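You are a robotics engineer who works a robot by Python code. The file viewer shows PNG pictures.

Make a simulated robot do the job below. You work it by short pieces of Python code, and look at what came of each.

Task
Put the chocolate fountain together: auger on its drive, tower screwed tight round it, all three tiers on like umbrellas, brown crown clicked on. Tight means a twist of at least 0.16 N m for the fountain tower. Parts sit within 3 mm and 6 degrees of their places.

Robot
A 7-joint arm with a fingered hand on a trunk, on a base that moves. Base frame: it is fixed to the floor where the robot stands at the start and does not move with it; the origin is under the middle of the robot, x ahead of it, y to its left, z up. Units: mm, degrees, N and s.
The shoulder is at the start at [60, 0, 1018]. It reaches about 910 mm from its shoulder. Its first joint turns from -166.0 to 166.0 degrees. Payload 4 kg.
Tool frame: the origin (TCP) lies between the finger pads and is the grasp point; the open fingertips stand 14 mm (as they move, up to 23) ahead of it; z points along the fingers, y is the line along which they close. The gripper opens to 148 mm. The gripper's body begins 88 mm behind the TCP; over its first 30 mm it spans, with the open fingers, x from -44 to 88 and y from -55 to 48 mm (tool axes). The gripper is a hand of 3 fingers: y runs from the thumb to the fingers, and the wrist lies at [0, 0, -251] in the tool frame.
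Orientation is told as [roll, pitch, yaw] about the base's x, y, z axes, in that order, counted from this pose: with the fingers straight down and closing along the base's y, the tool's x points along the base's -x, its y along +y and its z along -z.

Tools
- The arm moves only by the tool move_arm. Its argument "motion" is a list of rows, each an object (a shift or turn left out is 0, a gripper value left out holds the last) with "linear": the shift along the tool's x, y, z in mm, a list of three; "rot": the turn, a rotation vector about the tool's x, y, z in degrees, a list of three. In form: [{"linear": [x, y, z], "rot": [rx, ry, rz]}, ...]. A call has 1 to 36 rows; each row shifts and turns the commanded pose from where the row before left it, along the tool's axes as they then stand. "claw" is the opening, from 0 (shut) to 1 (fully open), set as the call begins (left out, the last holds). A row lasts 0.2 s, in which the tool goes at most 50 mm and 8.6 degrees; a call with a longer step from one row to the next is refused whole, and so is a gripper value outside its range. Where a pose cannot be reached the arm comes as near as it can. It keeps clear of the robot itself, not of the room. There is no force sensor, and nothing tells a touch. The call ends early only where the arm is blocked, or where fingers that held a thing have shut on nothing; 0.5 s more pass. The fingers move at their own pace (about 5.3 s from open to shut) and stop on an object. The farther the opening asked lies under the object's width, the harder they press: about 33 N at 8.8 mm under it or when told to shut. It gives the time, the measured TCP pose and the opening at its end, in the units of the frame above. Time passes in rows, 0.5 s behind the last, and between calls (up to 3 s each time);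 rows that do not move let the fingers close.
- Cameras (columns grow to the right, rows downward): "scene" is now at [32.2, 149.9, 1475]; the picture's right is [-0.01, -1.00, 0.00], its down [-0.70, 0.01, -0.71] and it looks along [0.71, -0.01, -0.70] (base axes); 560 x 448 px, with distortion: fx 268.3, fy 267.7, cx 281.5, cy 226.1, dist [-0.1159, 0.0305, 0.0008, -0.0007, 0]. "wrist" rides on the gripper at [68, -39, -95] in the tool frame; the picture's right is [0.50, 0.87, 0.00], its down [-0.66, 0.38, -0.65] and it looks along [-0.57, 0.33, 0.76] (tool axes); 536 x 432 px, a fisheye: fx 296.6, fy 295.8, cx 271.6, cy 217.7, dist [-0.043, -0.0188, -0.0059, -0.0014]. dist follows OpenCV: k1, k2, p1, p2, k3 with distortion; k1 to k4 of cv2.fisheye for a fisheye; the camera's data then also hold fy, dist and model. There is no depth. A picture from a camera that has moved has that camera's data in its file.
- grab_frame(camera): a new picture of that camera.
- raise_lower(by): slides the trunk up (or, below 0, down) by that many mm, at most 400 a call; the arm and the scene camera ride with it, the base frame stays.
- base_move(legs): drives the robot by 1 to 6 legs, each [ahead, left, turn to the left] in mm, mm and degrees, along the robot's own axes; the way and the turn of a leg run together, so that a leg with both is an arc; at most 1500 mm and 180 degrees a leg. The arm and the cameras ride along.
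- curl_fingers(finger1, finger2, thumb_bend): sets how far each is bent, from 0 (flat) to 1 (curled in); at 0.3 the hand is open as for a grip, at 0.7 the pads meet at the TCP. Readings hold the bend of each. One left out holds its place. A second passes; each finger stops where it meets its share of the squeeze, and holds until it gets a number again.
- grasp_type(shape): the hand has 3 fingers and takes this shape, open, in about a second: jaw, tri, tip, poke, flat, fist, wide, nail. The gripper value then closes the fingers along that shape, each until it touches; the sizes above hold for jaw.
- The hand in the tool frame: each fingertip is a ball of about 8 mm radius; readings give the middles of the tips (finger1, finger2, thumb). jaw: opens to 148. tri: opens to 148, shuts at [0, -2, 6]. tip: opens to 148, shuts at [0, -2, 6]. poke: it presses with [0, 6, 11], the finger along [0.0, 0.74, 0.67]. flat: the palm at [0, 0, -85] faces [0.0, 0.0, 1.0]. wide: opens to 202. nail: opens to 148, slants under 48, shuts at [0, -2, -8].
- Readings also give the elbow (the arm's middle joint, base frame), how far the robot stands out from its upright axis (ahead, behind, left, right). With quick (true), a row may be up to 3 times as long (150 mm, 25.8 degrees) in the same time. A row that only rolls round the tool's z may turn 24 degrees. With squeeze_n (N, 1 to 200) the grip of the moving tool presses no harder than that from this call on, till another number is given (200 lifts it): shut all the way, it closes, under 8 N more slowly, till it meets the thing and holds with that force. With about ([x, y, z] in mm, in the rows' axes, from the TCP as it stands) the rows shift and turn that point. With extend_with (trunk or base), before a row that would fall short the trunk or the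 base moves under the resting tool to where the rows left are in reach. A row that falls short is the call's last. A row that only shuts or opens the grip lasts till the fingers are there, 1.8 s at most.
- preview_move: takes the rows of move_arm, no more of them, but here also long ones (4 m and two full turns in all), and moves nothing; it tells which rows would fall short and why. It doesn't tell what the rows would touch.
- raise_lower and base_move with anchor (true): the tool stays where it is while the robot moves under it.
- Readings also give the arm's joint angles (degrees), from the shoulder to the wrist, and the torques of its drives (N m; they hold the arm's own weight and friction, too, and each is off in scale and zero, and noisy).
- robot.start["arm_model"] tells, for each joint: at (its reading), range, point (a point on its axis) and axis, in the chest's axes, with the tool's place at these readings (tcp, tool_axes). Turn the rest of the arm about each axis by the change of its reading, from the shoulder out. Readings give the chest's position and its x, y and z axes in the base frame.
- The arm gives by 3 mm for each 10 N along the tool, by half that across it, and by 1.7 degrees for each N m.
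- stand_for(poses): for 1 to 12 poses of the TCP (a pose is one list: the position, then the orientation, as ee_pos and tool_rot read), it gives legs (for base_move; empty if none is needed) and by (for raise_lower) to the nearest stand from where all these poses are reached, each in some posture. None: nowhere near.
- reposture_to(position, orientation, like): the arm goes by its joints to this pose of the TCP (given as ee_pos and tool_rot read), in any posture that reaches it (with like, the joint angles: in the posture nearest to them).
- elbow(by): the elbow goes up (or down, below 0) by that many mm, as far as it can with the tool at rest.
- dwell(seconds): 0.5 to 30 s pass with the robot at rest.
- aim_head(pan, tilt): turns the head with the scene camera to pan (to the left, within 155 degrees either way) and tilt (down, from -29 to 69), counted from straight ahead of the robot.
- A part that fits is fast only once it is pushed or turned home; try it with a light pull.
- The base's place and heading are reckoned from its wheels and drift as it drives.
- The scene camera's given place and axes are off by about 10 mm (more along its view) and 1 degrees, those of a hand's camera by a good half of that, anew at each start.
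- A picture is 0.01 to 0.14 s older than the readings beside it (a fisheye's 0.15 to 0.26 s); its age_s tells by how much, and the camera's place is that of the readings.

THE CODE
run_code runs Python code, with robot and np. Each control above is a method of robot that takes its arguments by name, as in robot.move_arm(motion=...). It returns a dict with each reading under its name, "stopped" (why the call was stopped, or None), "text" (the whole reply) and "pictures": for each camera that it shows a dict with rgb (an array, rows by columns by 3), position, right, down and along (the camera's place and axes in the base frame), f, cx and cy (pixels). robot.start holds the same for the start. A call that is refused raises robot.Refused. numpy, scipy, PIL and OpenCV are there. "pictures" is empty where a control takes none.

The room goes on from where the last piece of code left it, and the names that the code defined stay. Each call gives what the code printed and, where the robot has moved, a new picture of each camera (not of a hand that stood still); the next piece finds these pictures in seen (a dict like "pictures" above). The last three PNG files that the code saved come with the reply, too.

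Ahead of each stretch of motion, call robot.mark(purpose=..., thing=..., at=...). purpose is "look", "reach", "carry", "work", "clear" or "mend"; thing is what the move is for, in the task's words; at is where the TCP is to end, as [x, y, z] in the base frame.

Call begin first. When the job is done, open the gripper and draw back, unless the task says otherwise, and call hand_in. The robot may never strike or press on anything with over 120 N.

Request:
begin()

```text
The code runs in /workdir/runs/start0.
time: 0.0
ee_pos: [242.0, -233.9, 1115.4]
tool_rot: [0.0, 0.0, 0.1]
gripper_width: 148.0
shape: jaw
bend: [0.3, 0.3, 0.3]
fingertips: [[70.6, 40.8, 6.4], [-70.9, 41.1, 6.2], [0.1, -80.8, 6.2]]
joint angles: [10.6, -13.8, -33.5, 105.5, -7.6, 86.1, -132.7]
joint torques: [-0.07, -1.7, 1.35, -7.12, -0.04, -0.02, 0.03]
elbow: [4.4, -8.7, 1352.4]
trunk travel left (down, up): [-453.0, 137.0]
robot x, y, heading: [-1.9, -0.3, -0.1]
stands out: [324.0, 285.0, 329.0, 326.0]
chest position: [2.1, -0.1, 1017.9]
chest axes: [[1.0, 0.0, 0.0], [0.0, 1.0, 0.0], [0.0, 0.0, 1.0]]
head pan, tilt: [-0.7, 44.7]
at 0 s; pictures: scene, wrist
```

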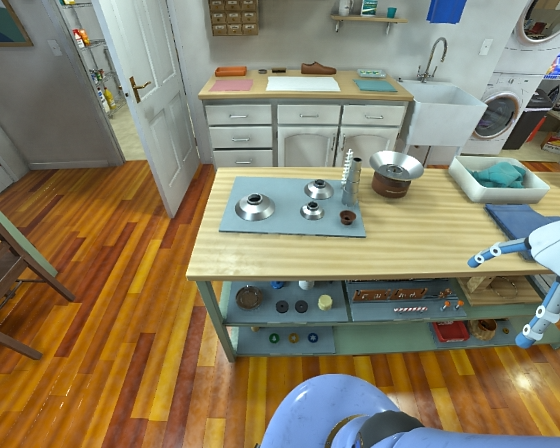

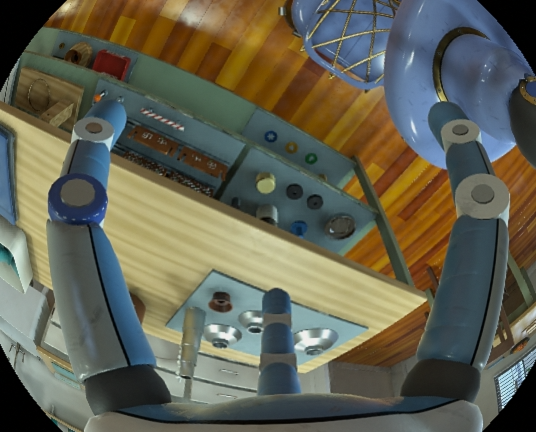

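```python
import cv2, json
from PIL import Image
s=robot.start
print(s.keys())
for k,v in s.items():
    if k not in('pictures','text'): print(k,v)
for c,p in s['pictures'].items():
    print(c,{k:v for k,v in p.items() if k!='rgb'})
def crop(p,x0,y0,x1,y1,sc,name):
    im=p['rgb'][y0:y1,x0:x1]
    im=cv2.resize(im,None,fx=sc,fy=sc,interpolation=cv2.INTER_CUBIC)
    Image.fromarray(im).save(name)
crop(s['pictures']['scene'],210,135,440,250,5,'a.png')
crop(s['pictures']['wrist'],110,250,390,410,4,'b.png')
print([m for m in dir(robot) if not m.startswith('_')])
```

```text
dict_keys(['stopped', 'text', 'time', 'ee_pos', 'tool_rot', 'gripper_width', 'shape', 'bend', 'fingertips', 'joint angles', 'joint torques', 'elbow', 'trunk travel left (down, up)', 'robot x, y, heading', 'stands out', 'chest position', 'chest axes', 'head pan, tilt', 'pictures', 'arm_model'])
stopped None
time 0.0
ee_pos [242.0, -233.9, 1115.4]
tool_rot [0.0, 0.0, 0.1]
gripper_width 148.0
shape jaw
bend [0.3, 0.3, 0.3]
fingertips [[70.6, 40.8, 6.4], [-70.9, 41.1, 6.2], [0.1, -80.8, 6.2]]
joint angles [10.6, -13.8, -33.5, 105.5, -7.6, 86.1, -132.7]
joint torques [-0.07, -1.7, 1.35, -7.12, -0.04, -0.02, 0.03]
elbow [4.4, -8.7, 1352.4]
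trunk travel left (down, up) [-453.0, 137.0]
robot x, y, heading [-1.9, -0.3, -0.1]
stands out [324.0, 285.0, 329.0, 326.0]
chest position [2.1, -0.1, 1017.9]
chest axes [[1.0, 0.0, 0.0], [0.0, 1.0, 0.0], [0.0, 0.0, 1.0]]
head pan, tilt [-0.7, 44.7]
arm_model {'at': [10.57, -13.82, -33.47, 105.55, -7.58, 86.08, -132.75], 'range': [[-164.0, 164.0], [-84.0, 118.0], [-147.0, 147.0], [2.0, 147.0], [-164.0, 164.0], [-115.0, 115.0], [-172.0, 172.0]], 'point': [[60.0, 0.0, -161.7], [60.0, 0.0, 0.2], [36.3, 4.4, 98.3], [6.4, -10.5, 334.3], [80.7, -85.8, 363.4], [241.9, -234.7, 348.3], [241.9, -234.7, 278.3]], 'axis': [[0.0, 0.0, -1.0], [0.1835, 0.983, 0.0], [-0.2348, 0.0438, 0.9711], [0.6795, 0.7218, 0.1317], [0.7326, -0.6772, -0.0684], [0.6788, 0.7343, 0.0], [0.0, 0.0, -1.0]], 'slides': [False, False, False, False, False, False, False], 'tcp': [241.9, -234.7, 97.6], 'tool_axes': [[-1.0, 0.0, 0.0], [0.0, 1.0, 0.0], [0.0, 0.0, -1.0]]}
scene {'position': array([  32.2,  149.9, 1475. ]), 'right': array([-0.0115, -0.9999,  0.    ]), 'down': array([-0.7039,  0.0081, -0.7102]), 'along': array([ 0.7102, -0.0082, -0.704 ]), 'f': 268.3, 'cx': 281.5, 'cy': 226.1, 'fy': 267.7, 'dist': array([-0.1159,  0.0305,  0.0008, -0.0007,  0.    ]), 'model': 'radial', 'age_s': 0.029}
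wrist {'position': array([ 173.6, -273.5, 1210.8]), 'right': array([-0.4993,  0.8664,  0.0009]), 'down': array([0.6562, 0.3774, 0.6534]), 'along': array([ 0.5657,  0.3269, -0.757 ]), 'f': 296.6, 'cx': 271.6, 'cy': 217.7, 'fy': 295.8, 'dist': array([-0.043 , -0.0188, -0.0059, -0.0014]), 'model': 'fisheye', 'age_s': 0.197}
['Refused', 'start']
at 0 s; pictures: a.png, b.png
```

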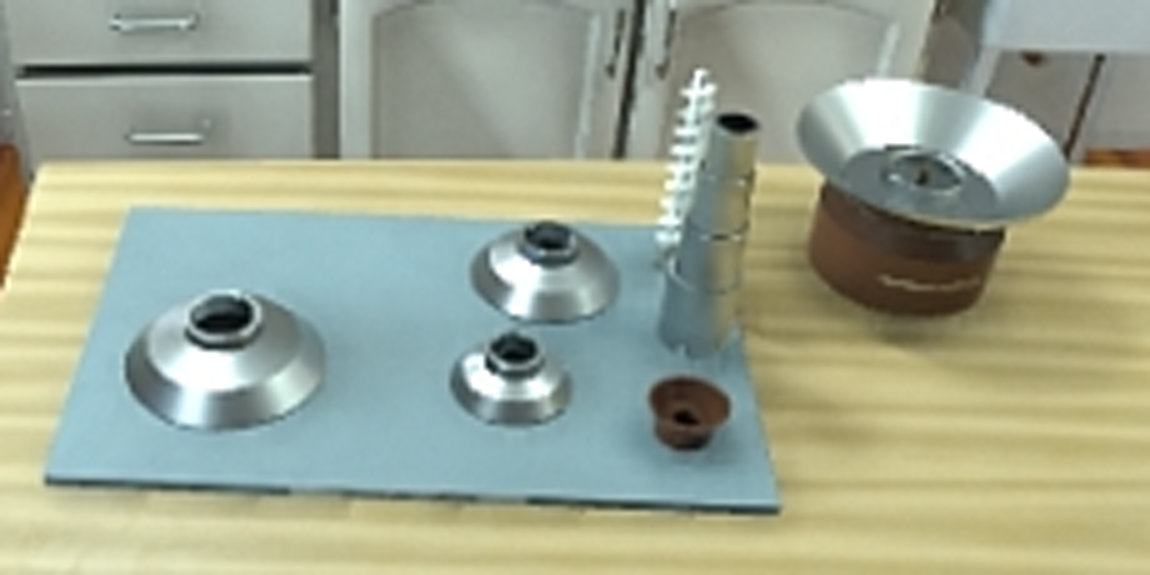

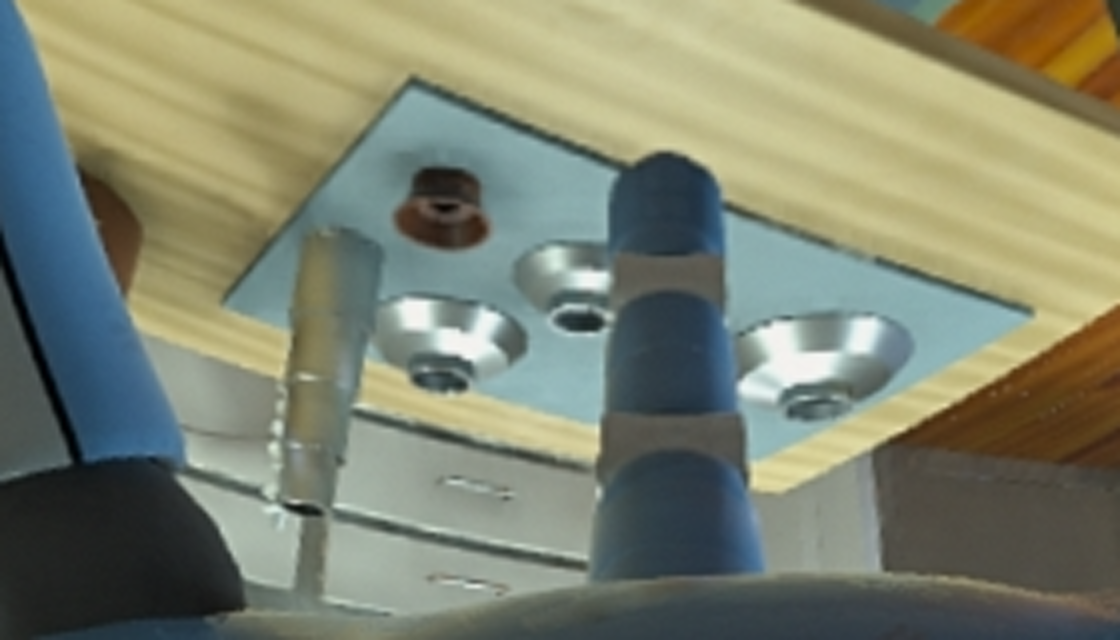

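```python
from scipy.spatial.transform import Rotation as Ro
from scipy.optimize import least_squares
np.set_printoptions(precision=2,suppress=True,linewidth=160)
def KD(p):
    return np.array([[p['f'],0,p['cx']],[0,p['fy'],p['cy']],[0,0,1.]]),np.array(p['dist'],float)
def Rc(p): return np.array([p['right'],p['down'],p['along']],float)
def ray(p,uv):
    K,D=KD(p); pt=np.array(uv,float).reshape(-1,1,2)
    if p['model']=='fisheye': n=cv2.fisheye.undistortPoints(pt,K,D)
    else: n=cv2.undistortPointsIter(pt,K,D,None,None,(3,100,1e-9))
    n=n.reshape(-1,2); d=np.c_[n,np.ones(len(n))]@Rc(p)
    d/=np.linalg.norm(d,axis=1)[:,None]
    return d[0] if np.ndim(uv)==1 else d
def proj(p,X):
    K,D=KD(p); X=np.array(X,float); one=X.ndim==1
    c=(X.reshape(-1,3)-p['position'])@Rc(p).T
    if p['model']=='fisheye':
        r=np.hypot(c[:,0],c[:,1]); th=np.arctan2(r,c[:,2])
        td=th*(1+D[0]*th**2+D[1]*th**4+D[2]*th**6+D[3]*th**8)
        n=c[:,:2]*(td/np.maximum(r,1e-9))[:,None]
    else:
        x=c[:,0]/c[:,2];y=c[:,1]/c[:,2];r2=x*x+y*y
        k=1+D[0]*r2+D[1]*r2**2+D[4]*r2**3
        n=np.c_[x*k+2*D[2]*x*y+D[3]*(r2+2*x*x),y*k+D[2]*(r2+2*y*y)+2*D[3]*x*y]
    uv=n*[K[0,0],K[1,1]]+[K[0,2],K[1,2]]
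    return uv[0] if one else uv
def onz(p,uv,z):
    d=ray(p,uv); o=np.array(p['position'])
    if d.ndim==1: return o+d*(z-o[2])/d[2]
    return o+d*((z-o[2])/d[:,2])[:,None]
def tri(obs):
    A=np.zeros((3,3));b=np.zeros(3)
    for p,uv in obs:
        d=ray(p,uv);M=np.eye(3)-np.outer(d,d);A+=M;b+=M@p['position']
    X=np.linalg.solve(A,b)
    return X,[np.round(proj(p,X)-uv,1) for p,uv in obs]
def un(u,v,x0,y0,sc): return np.array([(u+.5)/sc-.5+x0,(v+.5)/sc-.5+y0])
S0=s['pictures']['scene'];W0=s['pictures']['wrist']
a=lambda u,v:un(u,v,210,135,5); b=lambda u,v:un(u,v,110,250,4)
for n,pa,pb in [('matNR',(780,507),(412,80)),('matNL',(46,478),(1033,314)),('big',(222,313),(817,405)),('mid',(548,235),(440,380)),('small',(514,348),(580,320)),('crown',(689,400),(442,226)),('towertop',(737,123),(302,508)),('augertop',(702,70),(279,525))]:
    print(n,*tri([(S0,a(*pa)),(W0,b(*pb))]))
print('corner',*tri([(S0,np.array([186,275.])),(W0,np.array([428,297.]))]))
```

```text
matNR [ 642.9  -141.78  824.46] [array([ 0.3, -1.1]), array([ 1. , -1.5])]
matNL [688.82 358.27 818.72] [array([ 0.5, -2.5]), array([ 1.6, -2.5])]
big [810.45 240.22 863.01] [array([ 0.5, -1.6]), array([ 1.2, -1.7])]
mid [911.21 -12.5  860.26] [array([ 0.6, -1.6]), array([ 1.4, -1.8])]
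small [774.72  28.13 857.5 ] [array([ 0.5, -1.7]), array([ 1.4, -2. ])]
crown [718.93 -88.96 855.31] [array([ 0.5, -1.5]), array([ 1.4, -1.9])]
towertop [ 828.35 -118.34 1010.26] [array([ 0.8, -1.4]), array([ 1.4, -1.6])]
augertop [ 914.42 -112.52 1002.26] [array([ 0.6, -1. ]), array([ 0.9, -1.1])]
corner [505.48 434.81 806.86] [array([ 0.3, -1.9]), array([ 1. , -1.7])]
at 0 s; pictures: none, as the robot has not moved
```

```python
crop(W0,0,0,536,432,2,'a.png')
crop(S0,0,0,560,448,2,'b.png')
for z in (880,900,920): print(z,onz(S0,a(924,178),z))
print('base front bottom',onz(S0,a(905,316),815), 'L',onz(S0,a(808,250),815))
print('table far',onz(S0,(300,167),815),onz(S0,(440,169),815),'near',onz(S0,(186,275),815),onz(S0,(350,276),815),onz(S0,(470,272),815))
print('leg foot',onz(S0,(233,362),0))
for P in ([890,-260,1090,0,0,0],[890,-260,1290,0,0,0],[890,-260,1090,0,-30,0],[890,-260,1290,0,-45,0]):
    r=robot.stand_for(poses=[P]); print(P,r['text'])
```

```text
880 [ 955.96 -327.16  880.  ]
900 [ 924.91 -311.12  900.  ]
920 [ 893.86 -295.08  920.  ]
base front bottom [ 854.62 -296.86  815.  ] L [ 943.42 -239.7   815.  ]
table far [1078.61   53.89  815.  ] [1074.5  -612.27  815.  ] near [492.95 430.54 815.  ] [484.77 -58.86 815.  ] [ 486.81 -447.02  815.  ]
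leg foot [502.89 400.05   0.  ]
[890, -260, 1090, 0, 0, 0] legs: None
by: None
[890, -260, 1290, 0, 0, 0] legs: None
by: None
[890, -260, 1090, 0, -30, 0] legs: [[225.0, -150.0, 0.0]]
by: 100.0
[890, -260, 1290, 0, -45, 0] legs: [[225.0, -225.0, 0.0]]
by: 100.0
at 0 s; pictures: scene, wrist, a.png, b.png
```

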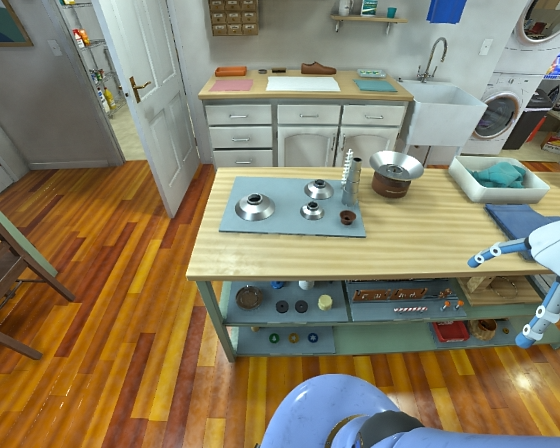

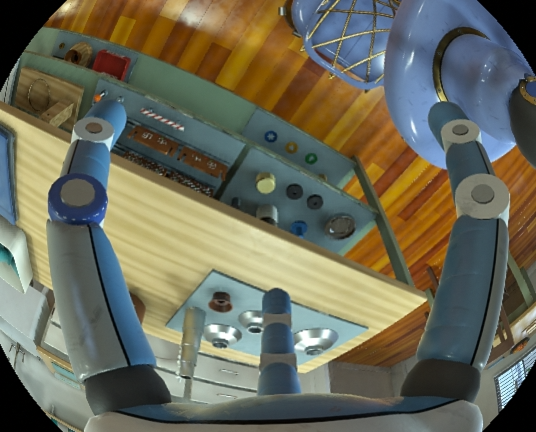

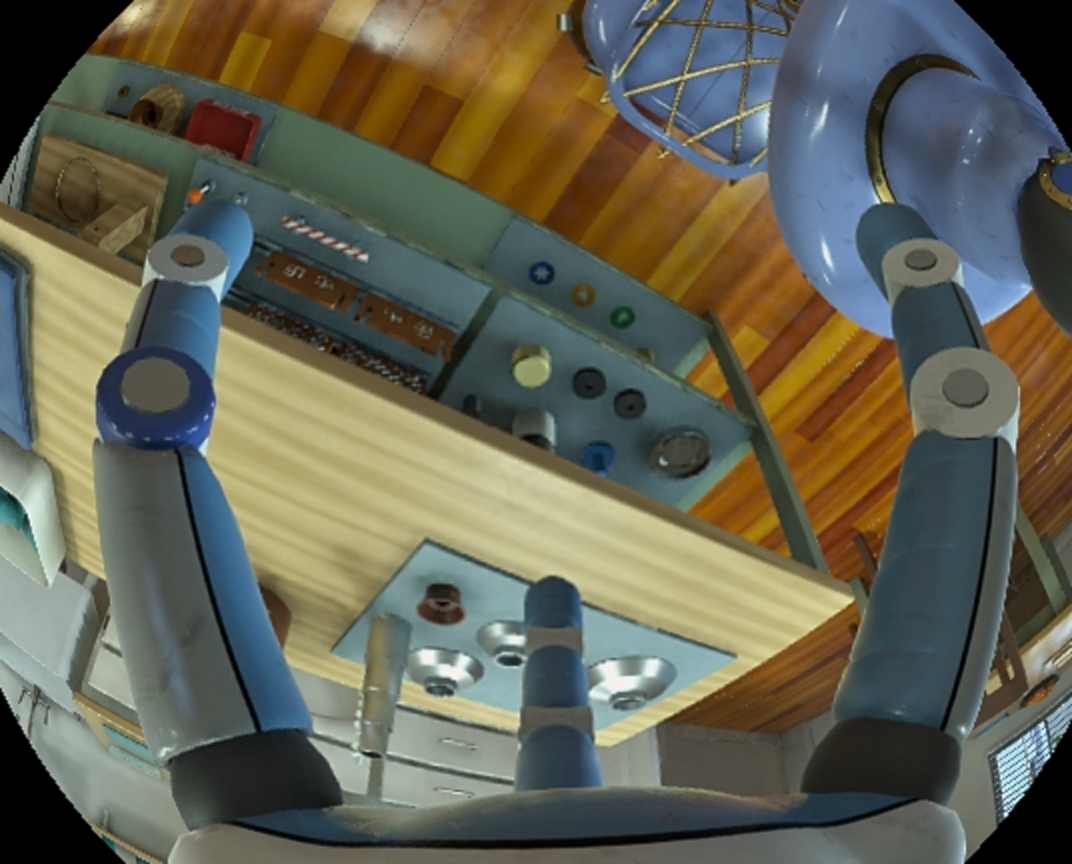

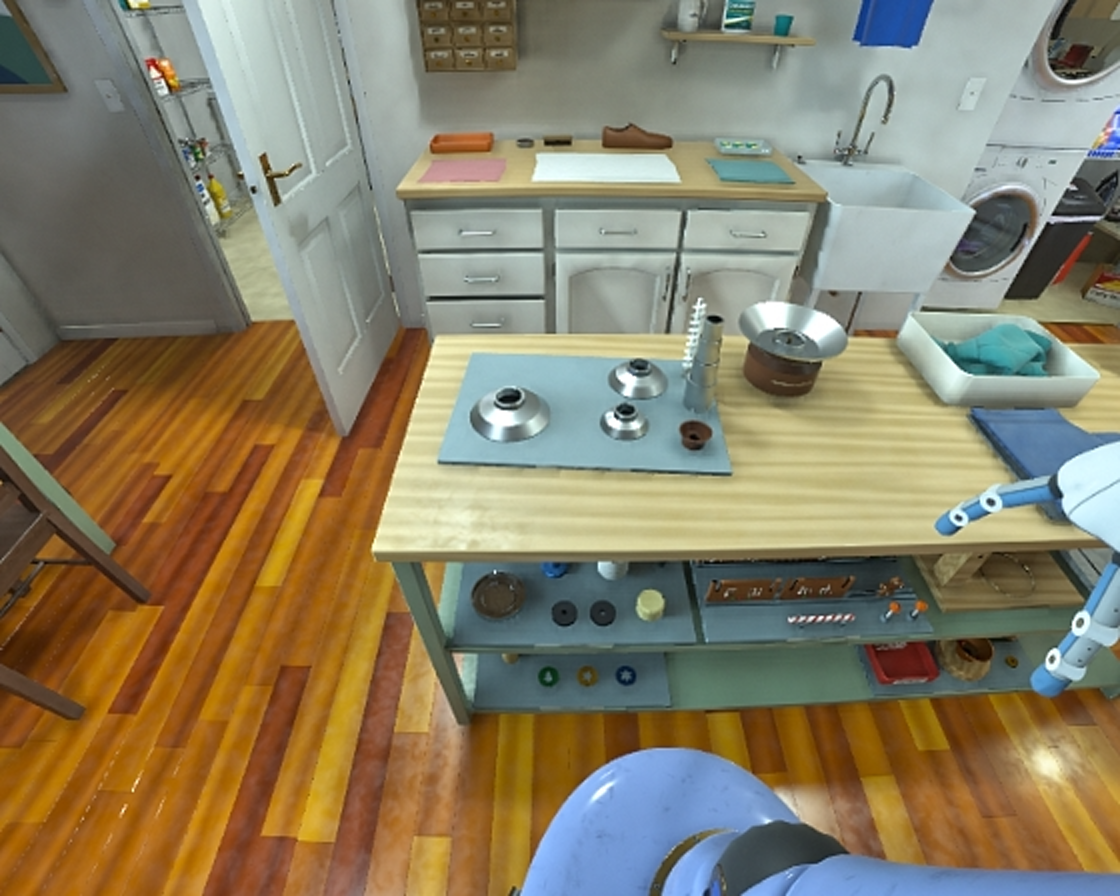

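```python
for uv in [(560,20),(585,60),(603,100),(660,155),(733,184),(765,172)]:
    print(uv,[onz(W0,un(*uv,0,0,2),z) for z in (50,200,350)])
print('chest')
for uv in [(770,190),(800,270),(850,320),(890,337),(1000,315)]:
    print(uv,[onz(W0,un(*uv,0,0,2),z) for z in (750,850)])
print([onz(S0,(330,374),z) for z in (750,850)])
print('shelf front',[ (z,onz(S0,(330,354),z),onz(W0,un(400,168,0,0,2),z)) for z in (50,100,150)])
print('table edge',[ (z,onz(S0,(350,276),z),onz(W0,un(500,445,0,0,2),z)) for z in (800,815,830)])
for P in ([860,-300,1000,0,0,0],[900,-300,1000,0,0,0],[930,-300,900,0,0,0],[960,-300,900,0,0,0],[1000,-300,900,0,0,0]):
    r=robot.stand_for(poses=[P]); print(P,r['text'])
```

```text
(560, 20) [array([ 146.04, -253.33,   50.  ]), array([ 149.6 , -255.94,  200.  ]), array([ 153.16, -258.55,  350.  ])]
(585, 60) [array([ 196.03, -170.09,   50.  ]), array([ 193.13, -183.46,  200.  ]), array([ 190.23, -196.82,  350.  ])]
(603, 100) [array([250.58, -97.42,  50.  ]), array([ 240.64, -120.17,  200.  ]), array([ 230.69, -142.93,  350.  ])]
(660, 155) [array([288.03,  59.56,  50.  ]), array([273.25,  16.52, 200.  ]), array([258.46, -26.52, 350.  ])]
(733, 184) [array([251.34, 222.61,  50.  ]), array([241.29, 158.5 , 200.  ]), array([231.25,  94.39, 350.  ])]
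(765, 172) [array([186.18, 263.55,  50.  ]), array([184.55, 194.15, 200.  ]), array([182.93, 124.75, 350.  ])]
chest
(770, 190) [array([188.82, -46.57, 750.  ]), array([185.51, -95.82, 850.  ])]
(800, 270) [array([230.79,  26.97, 750.  ]), array([218.38, -38.24, 850.  ])]
(850, 320) [array([238.01, 110.51, 750.  ]), array([224.03,  27.18, 850.  ])]
(890, 337) [array([222.9 , 167.54, 750.  ]), array([212.2 ,  71.83, 850.  ])]
(1000, 315) [array([102.09, 283.78, 750.  ]), array([117.61, 162.84, 850.  ])]
[array([230.62,  24.91, 750.  ]), array([203.25,  42.15, 850.  ])]
shelf front [(50, array([ 521.64, -107.95,   50.  ]), array([ 567.57, -378.14,   50.  ])), (100, array([504.46, -98.9 , 100.  ]), array([ 550.6 , -373.63,  100.  ])), (150, array([487.29, -89.86, 150.  ]), array([ 533.63, -369.13,  150.  ]))]
table edge [(800, array([495.05, -63.61, 800.  ]), array([ 510.53, -125.7 ,  800.  ])), (815, array([484.77, -58.86, 815.  ]), array([ 498.23, -131.1 ,  815.  ])), (830, array([474.48, -54.12, 830.  ]), array([ 485.93, -136.5 ,  830.  ]))]
[860, -300, 1000, 0, 0, 0] legs: [[225.0, -225.0, 0.0]]
by: 100.0
[900, -300, 1000, 0, 0, 0] legs: [[225.0, -300.0, 0.0]]
by: 100.0
[930, -300, 900, 0, 0, 0] legs: None
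by: None
[960, -300, 900, 0, 0, 0] legs: None
by: None
[1000, -300, 900, 0, 0, 0] legs: None
by: None
at 0 s; pictures: scene, wrist
```

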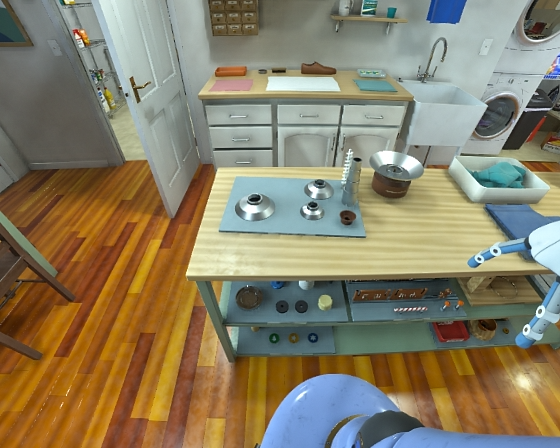

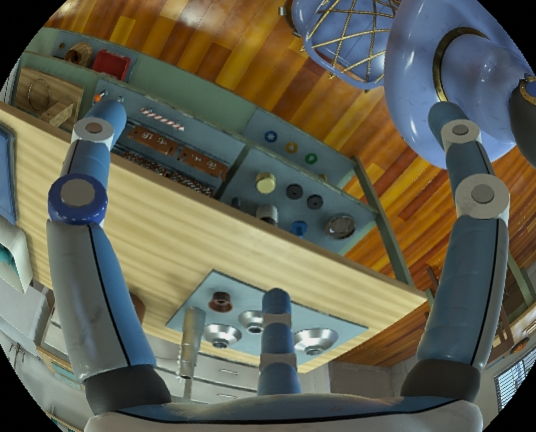

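```python
LOG=[]
def snap(tag):
    d={}
    for c in('scene','wrist'):
        r=robot.grab_frame(camera=c); d[c]=r['pictures'][c]
    d['r']={k:v for k,v in r.items() if k!='pictures'}
    PIC[tag]=d; return d
PIC={'0':{'scene':S0,'wrist':W0,'r':s}}
robot.mark(purpose='reach',thing='auger',at=[475,-474,1250])
r=robot.raise_lower(by=135); print(r['text'])
snap('1')
r=robot.base_move(legs=[[232,-240,0]]); print(r['text'])
snap('2'); print(PIC['2']['r'])
```

```text
time: 2.2
ee_pos: [242.0, -233.9, 1249.0]
tool_rot: [0.0, 0.0, 0.1]
gripper_width: 148.0
shape: jaw
bend: [0.3, 0.3, 0.3]
fingertips: [[70.6, 40.8, 6.4], [-70.9, 41.1, 6.2], [0.1, -80.8, 6.2]]
joint angles: [10.3, -13.8, -33.6, 105.7, -7.6, 85.9, -132.6]
joint torques: [0.03, -1.89, 1.42, -7.44, -0.08, 0.03, 0.1]
elbow: [4.8, -10.0, 1489.0]
trunk travel left (down, up): [-588.0, 2.0]
robot x, y, heading: [-1.9, -0.3, -0.1]
stands out: [325.0, 285.0, 329.0, 325.0]
chest position: [-0.9, -0.7, 1152.4]
chest axes: [[1.0, 0.0, 0.0], [0.0, 1.0, -0.0001], [0.0, 0.0001, 1.0]]
head pan, tilt: [-0.7, 44.7]
time: 4.2
ee_pos: [473.7, -477.3, 1250.2]
tool_rot: [0.1, 0.1, 0.1]
gripper_width: 148.0
shape: jaw
bend: [0.3, 0.3, 0.3]
fingertips: [[70.6, 40.8, 6.4], [-70.9, 41.1, 6.2], [0.1, -80.8, 6.2]]
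joint angles: [10.4, -13.8, -33.6, 105.6, -7.6, 86.1, -132.7]
joint torques: [-0.17, -2.53, 1.52, -6.95, -0.16, 0.0, 0.11]
elbow: [235.7, -253.4, 1487.6]
trunk travel left (down, up): [-589.0, 1.0]
robot x, y, heading: [229.0, -239.0, 0.2]
stands out: [325.0, 314.0, 328.0, 326.0]
chest position: [233.2, -242.5, 1153.6]
chest axes: [[1.0, -0.0005, -0.0007], [0.0005, 1.0, 0.0004], [0.0007, -0.0004, 1.0]]
head pan, tilt: [-0.7, 44.8]
{'stopped': None, 'text': 'taken', 'taken': ''}
at 4 s; pictures: scene, wrist
```

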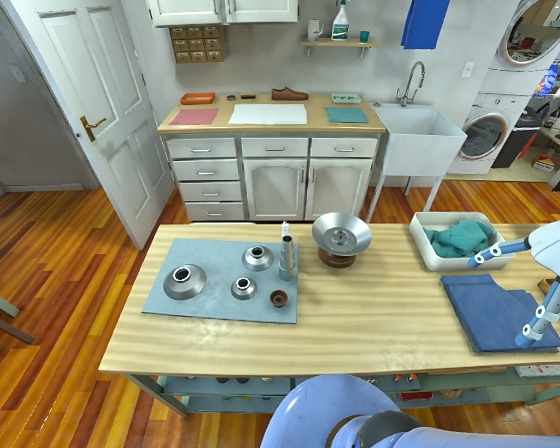

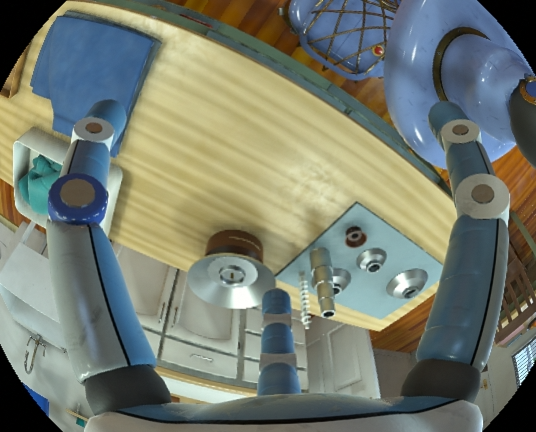

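```python
def avg(cam,n=6):
    ps=[robot.grab_frame(camera=cam)['pictures'][cam] for i in range(n)]
    p=dict(ps[-1]); p['rgb']=np.mean([q['rgb'].astype(float) for q in ps],0).round().astype(np.uint8)
    p['diff']=np.abs(ps[0]['rgb'].astype(float)-ps[-1]['rgb']).mean()
    return p
S2=avg('scene',3);W2=avg('wrist',3)
print(S2['diff'],W2['diff'],S2['position'],W2['position'],PIC['2']['scene']['position'],PIC['2']['wrist']['position'])
crop(S2,230,200,380,325,7,'a.png')
crop(W2,180,190,445,340,5,'b.png')
crop(W2,260,0,420,130,5,'c.png')
```

```text
0.8307982568027211 4.187846934309932 [ 264.5  -93.5 1610.4] [ 404.8 -518.1 1344.6] [ 264.5  -93.5 1610.4] [ 404.8 -518.1 1344.6]
at 4 s; pictures: a.png, b.png, c.png
```

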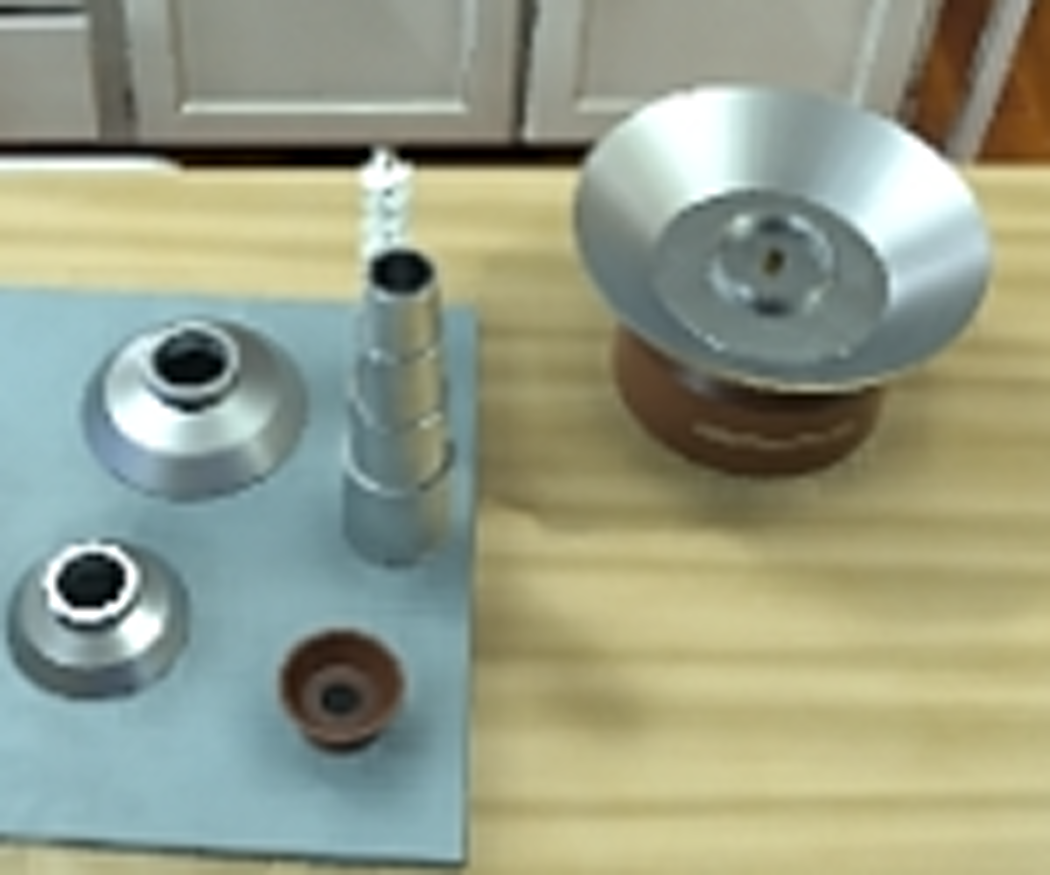

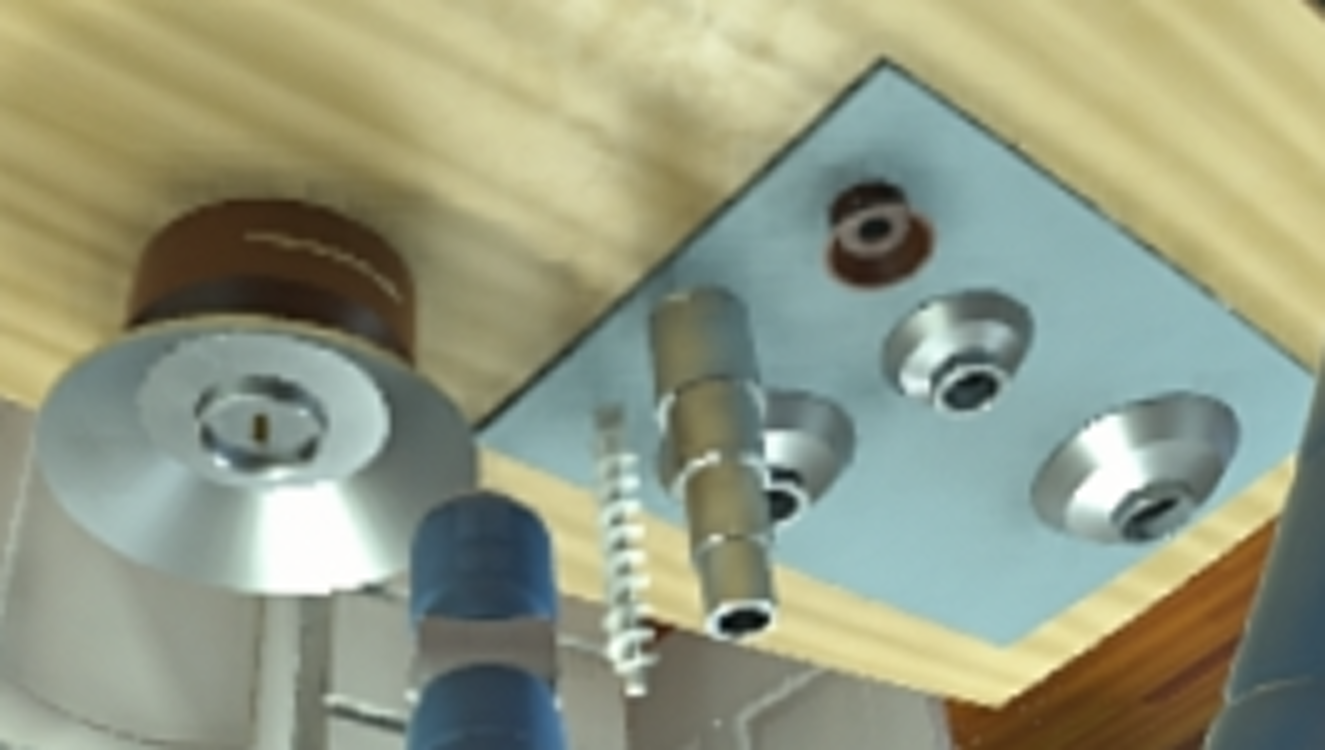

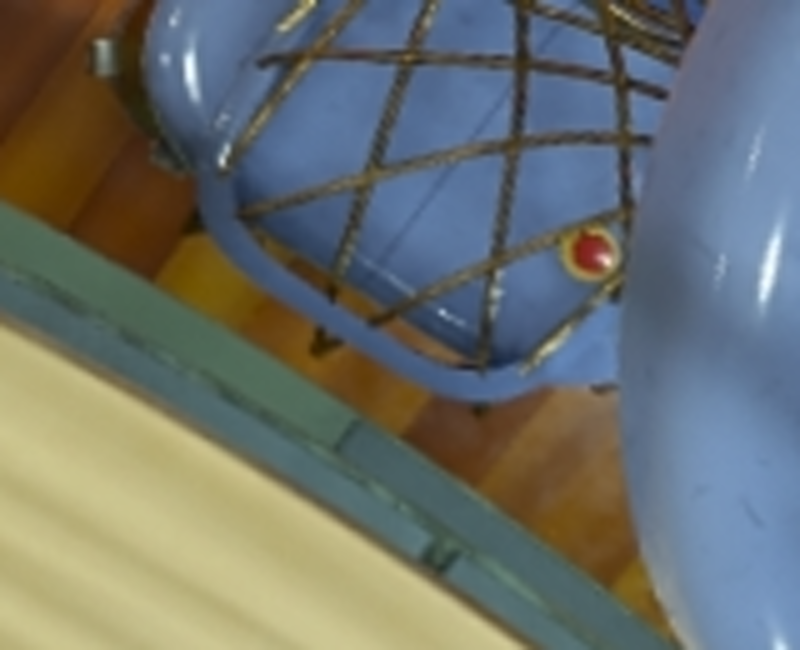

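```python
S1=PIC['1']['scene'];W1=PIC['1']['wrist']
crop(S1,210,165,440,280,5,'a.png')
crop(W1,110,210,390,380,4,'b.png')
crop(S2,90,210,310,380,5,'c.png')
```

```text
at 4 s; pictures: a.png, b.png, c.png
```

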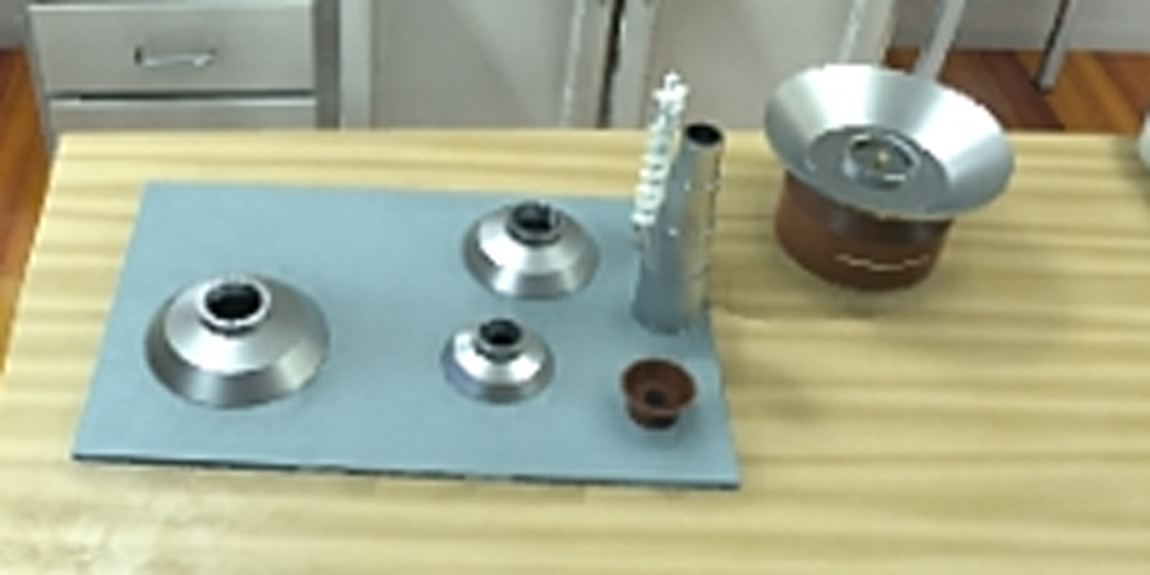

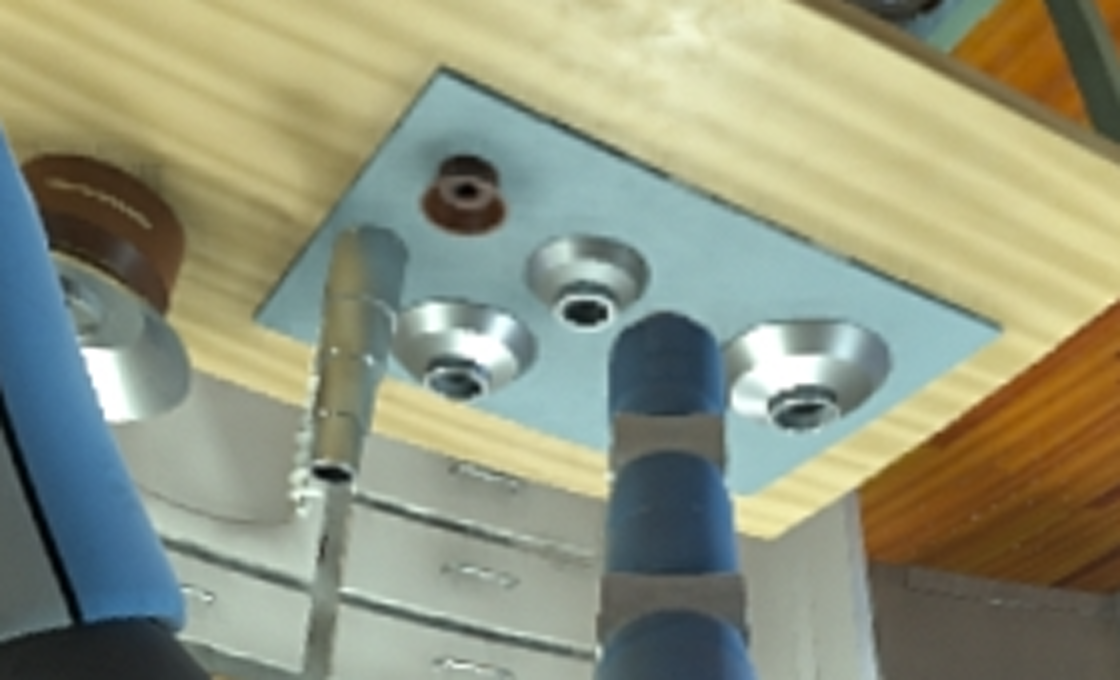

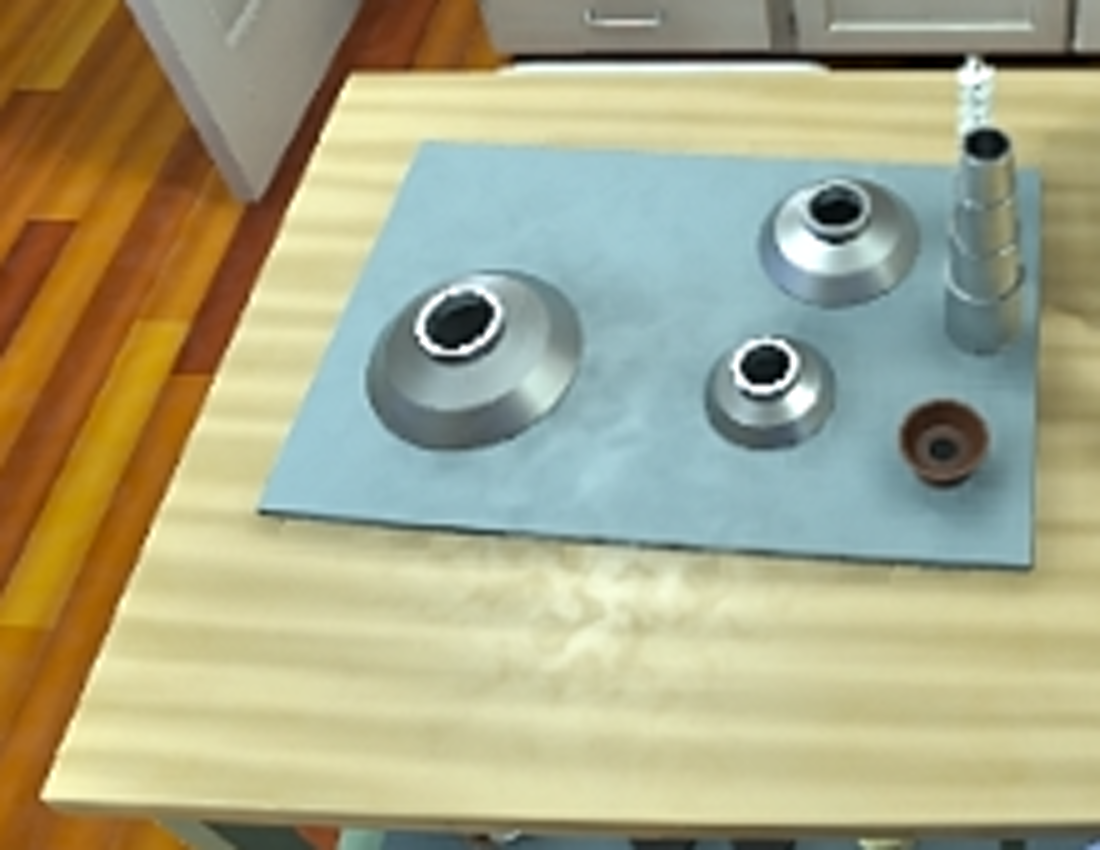

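```python
V={'S0':S0,'W0':W0,'S1':S1,'W1':W1,'S2':S2,'W2':W2}
STANCE={'S0':0,'W0':0,'S1':0,'W1':0}
OBS=[]
def add(v,box,d,sig=0.4):
    for k,uv in d.items(): OBS.append((v,k,un(*uv,*box),sig))
add('S0',(210,135,5),dict(mNR=(780,506),mNL=(46,477),mFL=(131,209),big=(222,312),mid=(548,235),small=(514,348),tower=(737,123),auger=(702,71),tFL=(42,160),crownh=(686,417),crown=(689,400)))
add('W0',(110,250,4),dict(mNR=(413,81),mNL=(1033,314),mFR=(224,302),big=(817,405),mid=(440,380),small=(580,320),tower=(302,508),auger=(279,525),tFL=(783,492),crownh=(443,208)))
add('S1',(210,165,5),dict(mNR=(740,483),mNL=(74,455),mFL=(148,182),big=(233,299),mid=(534,216),small=(500,333),tower=(704,134),auger=(673,76),tFL=(62,132),crownh=(655,399),crown=(659,383),ring=(881,156)))
add('W1',(110,210,4),dict(mNR=(443,70),mNL=(1002,329),mFR=(256,319),big=(804,411),mid=(456,382),small=(585,311),tower=(332,471),auger=(301,514),tFL=(772,540),crownh=(465,190)))
add('S2',(90,210,5),dict(mNR=(1032,565),mNL=(258,510),mFL=(422,141),mFR=(1042,171),big=(459,320),mid=(835,206),small=(765,366),tower=(987,144),auger=(975,59),tFL=(351,73),crownh=(942,449),crown=(944,437)))
add('S2',(230,200,7),dict(ring=(773,257),pin=(775,254)))
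add('W2',(180,190,5),dict(mNR=(884,62),mFL=(1010,648),mFR=(476,437),big=(1153,516),small=(971,389),tower=(742,619),auger=(637,691),tFL=(1001,708),crownh=(873,229),ring=(260,436),pin=(260,441)))
CAL={'S':np.zeros(6),'W':np.zeros(6)}
def corr(p,c,extra=None,odo=None):
    q=dict(p); R=Rc(p); U,_,Vt=np.linalg.svd(R); R=U@Vt
    pos=np.array(p['position'],float)+c[:3]@R
    R=Ro.from_rotvec(np.radians(c[3:])).as_matrix().T@R
    if extra is not None:
        pos=pos+extra[:3]; R=R@Ro.from_rotvec(np.radians(extra[3:])).as_matrix().T
    if odo is not None:
        Z=Ro.from_euler('z',odo[2],degrees=True).as_matrix(); pos=Z@pos+[odo[0],odo[1],0]; R=R@Z.T
    q['position']=pos;q['right'],q['down'],q['along']=R
    return q
def BA():
    names=sorted({o[1] for o in OBS}); vs=sorted({o[0] for o in OBS})
    X0=np.array([tri([(V[o[0]],o[2]) for o in OBS if o[1]==n])[0] for n in names])
    def unpack(x):
        c={'S':x[:6],'W':x[6:12]};odo=x[12:15];e=x[15:15+6*len(vs)].reshape(-1,6);X=x[15+6*len(vs):].reshape(-1,3)
        cams={v:corr(V[v],c[v[0]],e[i],odo if v in STANCE else None) for i,v in enumerate(vs)}
        return c,odo,e,dict(zip(names,X)),cams
    def f(x):
        c,odo,e,X,cams=unpack(x)
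        r=[(proj(cams[v],X[k])-uv)/sg for v,k,uv,sg in OBS]
        r+=[c['S']/[6,6,10,.6,.6,.6],c['W']/[3.5,3.5,5,.4,.4,.4],odo/[4,4,.3],(e/[.7,.7,.7,.08,.08,.08]).ravel()]
        zs=np.array([X[k][2] for k in('mNR','mNL','mFL','mFR')]); r.append((zs-zs.mean())/.2)
        return np.concatenate(r)
    sol=least_squares(f,np.r_[np.zeros(15+6*len(vs)),X0.ravel()],loss='soft_l1')
    c,odo,e,X,cams=unpack(sol.x)
    sd=np.sqrt(np.diag(np.linalg.inv(sol.jac.T@sol.jac)))
    print('cost',sol.cost,len(sol.fun),c,odo,sd[:12])
    for i,k in enumerate(names): print(k,X[k],sd[15+6*len(vs):].reshape(-1,3)[i])
    return c,X,cams
CAL,PT,CAMS=BA()
```

```text
cost 31.558069514163925 191 {'S': array([ 0.2 ,  1.55, 13.74,  0.65,  0.31,  0.26]), 'W': array([ 0.22,  0.49, -2.19,  0.51,  0.11, -0.03])} [-0.07 -3.15 -0.03] [4.58 4.43 6.72 0.31 0.32 0.29 3.26 3.28 5.39 0.28 0.27 0.27]
auger [ 918.09 -118.24 1000.46] [7.36 5.58 6.25]
big [810.37 232.89 862.03] [7.92 7.71 6.88]
crown [724.21 -94.29 851.78] [7.25 5.4  7.63]
crownh [724.81 -94.28 836.02] [6.58 5.32 6.7 ]
mFL [1018.07  325.85  819.9 ] [10.33  9.41  6.81]
mFR [ 977.07 -173.08  819.89] [8.56 5.77 6.81]
mNL [689.24 349.55 819.89] [7.54 8.54 6.81]
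mNR [ 649.97 -146.64  819.88] [6.03 4.93 6.8 ]
mid [913.61 -18.58 858.22] [8.29 6.29 7.09]
pin [ 933.27 -319.52  910.22] [7.96 5.12 7.03]
ring [ 935.03 -319.2   905.95] [7.95 5.14 6.95]
small [777.82  22.56 855.34] [7.09 6.08 6.65]
tFL [1110.36  418.91  811.39] [11.81 10.72  8.17]
tower [ 831.29 -123.15 1007.92] [6.61 5.25 5.99]
at 4 s; pictures: none, as the robot has not moved
```

```python
def circ(c,r,z=None,n=72,ax=None):
    t=np.linspace(0,2*np.pi,n); c=np.array(c,float)
    if z is not None: c=np.array([c[0],c[1],z])
    P=np.c_[r*np.cos(t),r*np.sin(t),0*t]
    if ax is not None: P=P@Ro.align_vectors([ax],[[0,0,1]])[0].as_matrix().T
    return c+P
def over(p,curves,box,sc,name,col=(255,0,0),gam=1.0):
    x0,y0,x1,y1=box
    im=cv2.resize(p['rgb'][y0:y1,x0:x1],None,fx=sc,fy=sc,interpolation=cv2.INTER_CUBIC).copy()
    if gam!=1: im=(255*(im/255.)**gam).astype(np.uint8)
    for C in curves:
        uv=(proj(p,np.atleast_2d(C))-[x0,y0]+.5)*sc-.5
        for q in uv:
            if np.all(np.abs(q)<5000): cv2.circle(im,(int(round(q[0])),int(round(q[1]))),1 if len(uv)>1 else 3,col,-1)
    Image.fromarray(im).save(name)
cv=[]
for k,L in dict(ring=[(90,935),(53,898),(27,906),(62,815)],tower=[(15.5,1008),(18.5,966),(21.5,924),(24,880),(24,820)],mid=[(20,858),(49,820)],small=[(17,855),(37,820)],big=[(23,862),(61,820)],crown=[(25,852),(18,820)],auger=[(3.5,1000),(10,985),(8,820)]).items():
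    cv+=[circ(PT[k],r,z,40) for r,z in L]
over(CAMS['S2'],cv,(230,200,380,325),7,'a.png')
over(CAMS['W2'],cv,(180,190,445,340),5,'b.png')
crop(S2,455,210,560,360,6,'c.png')
```

```text
at 4 s; pictures: a.png, b.png, c.png
```

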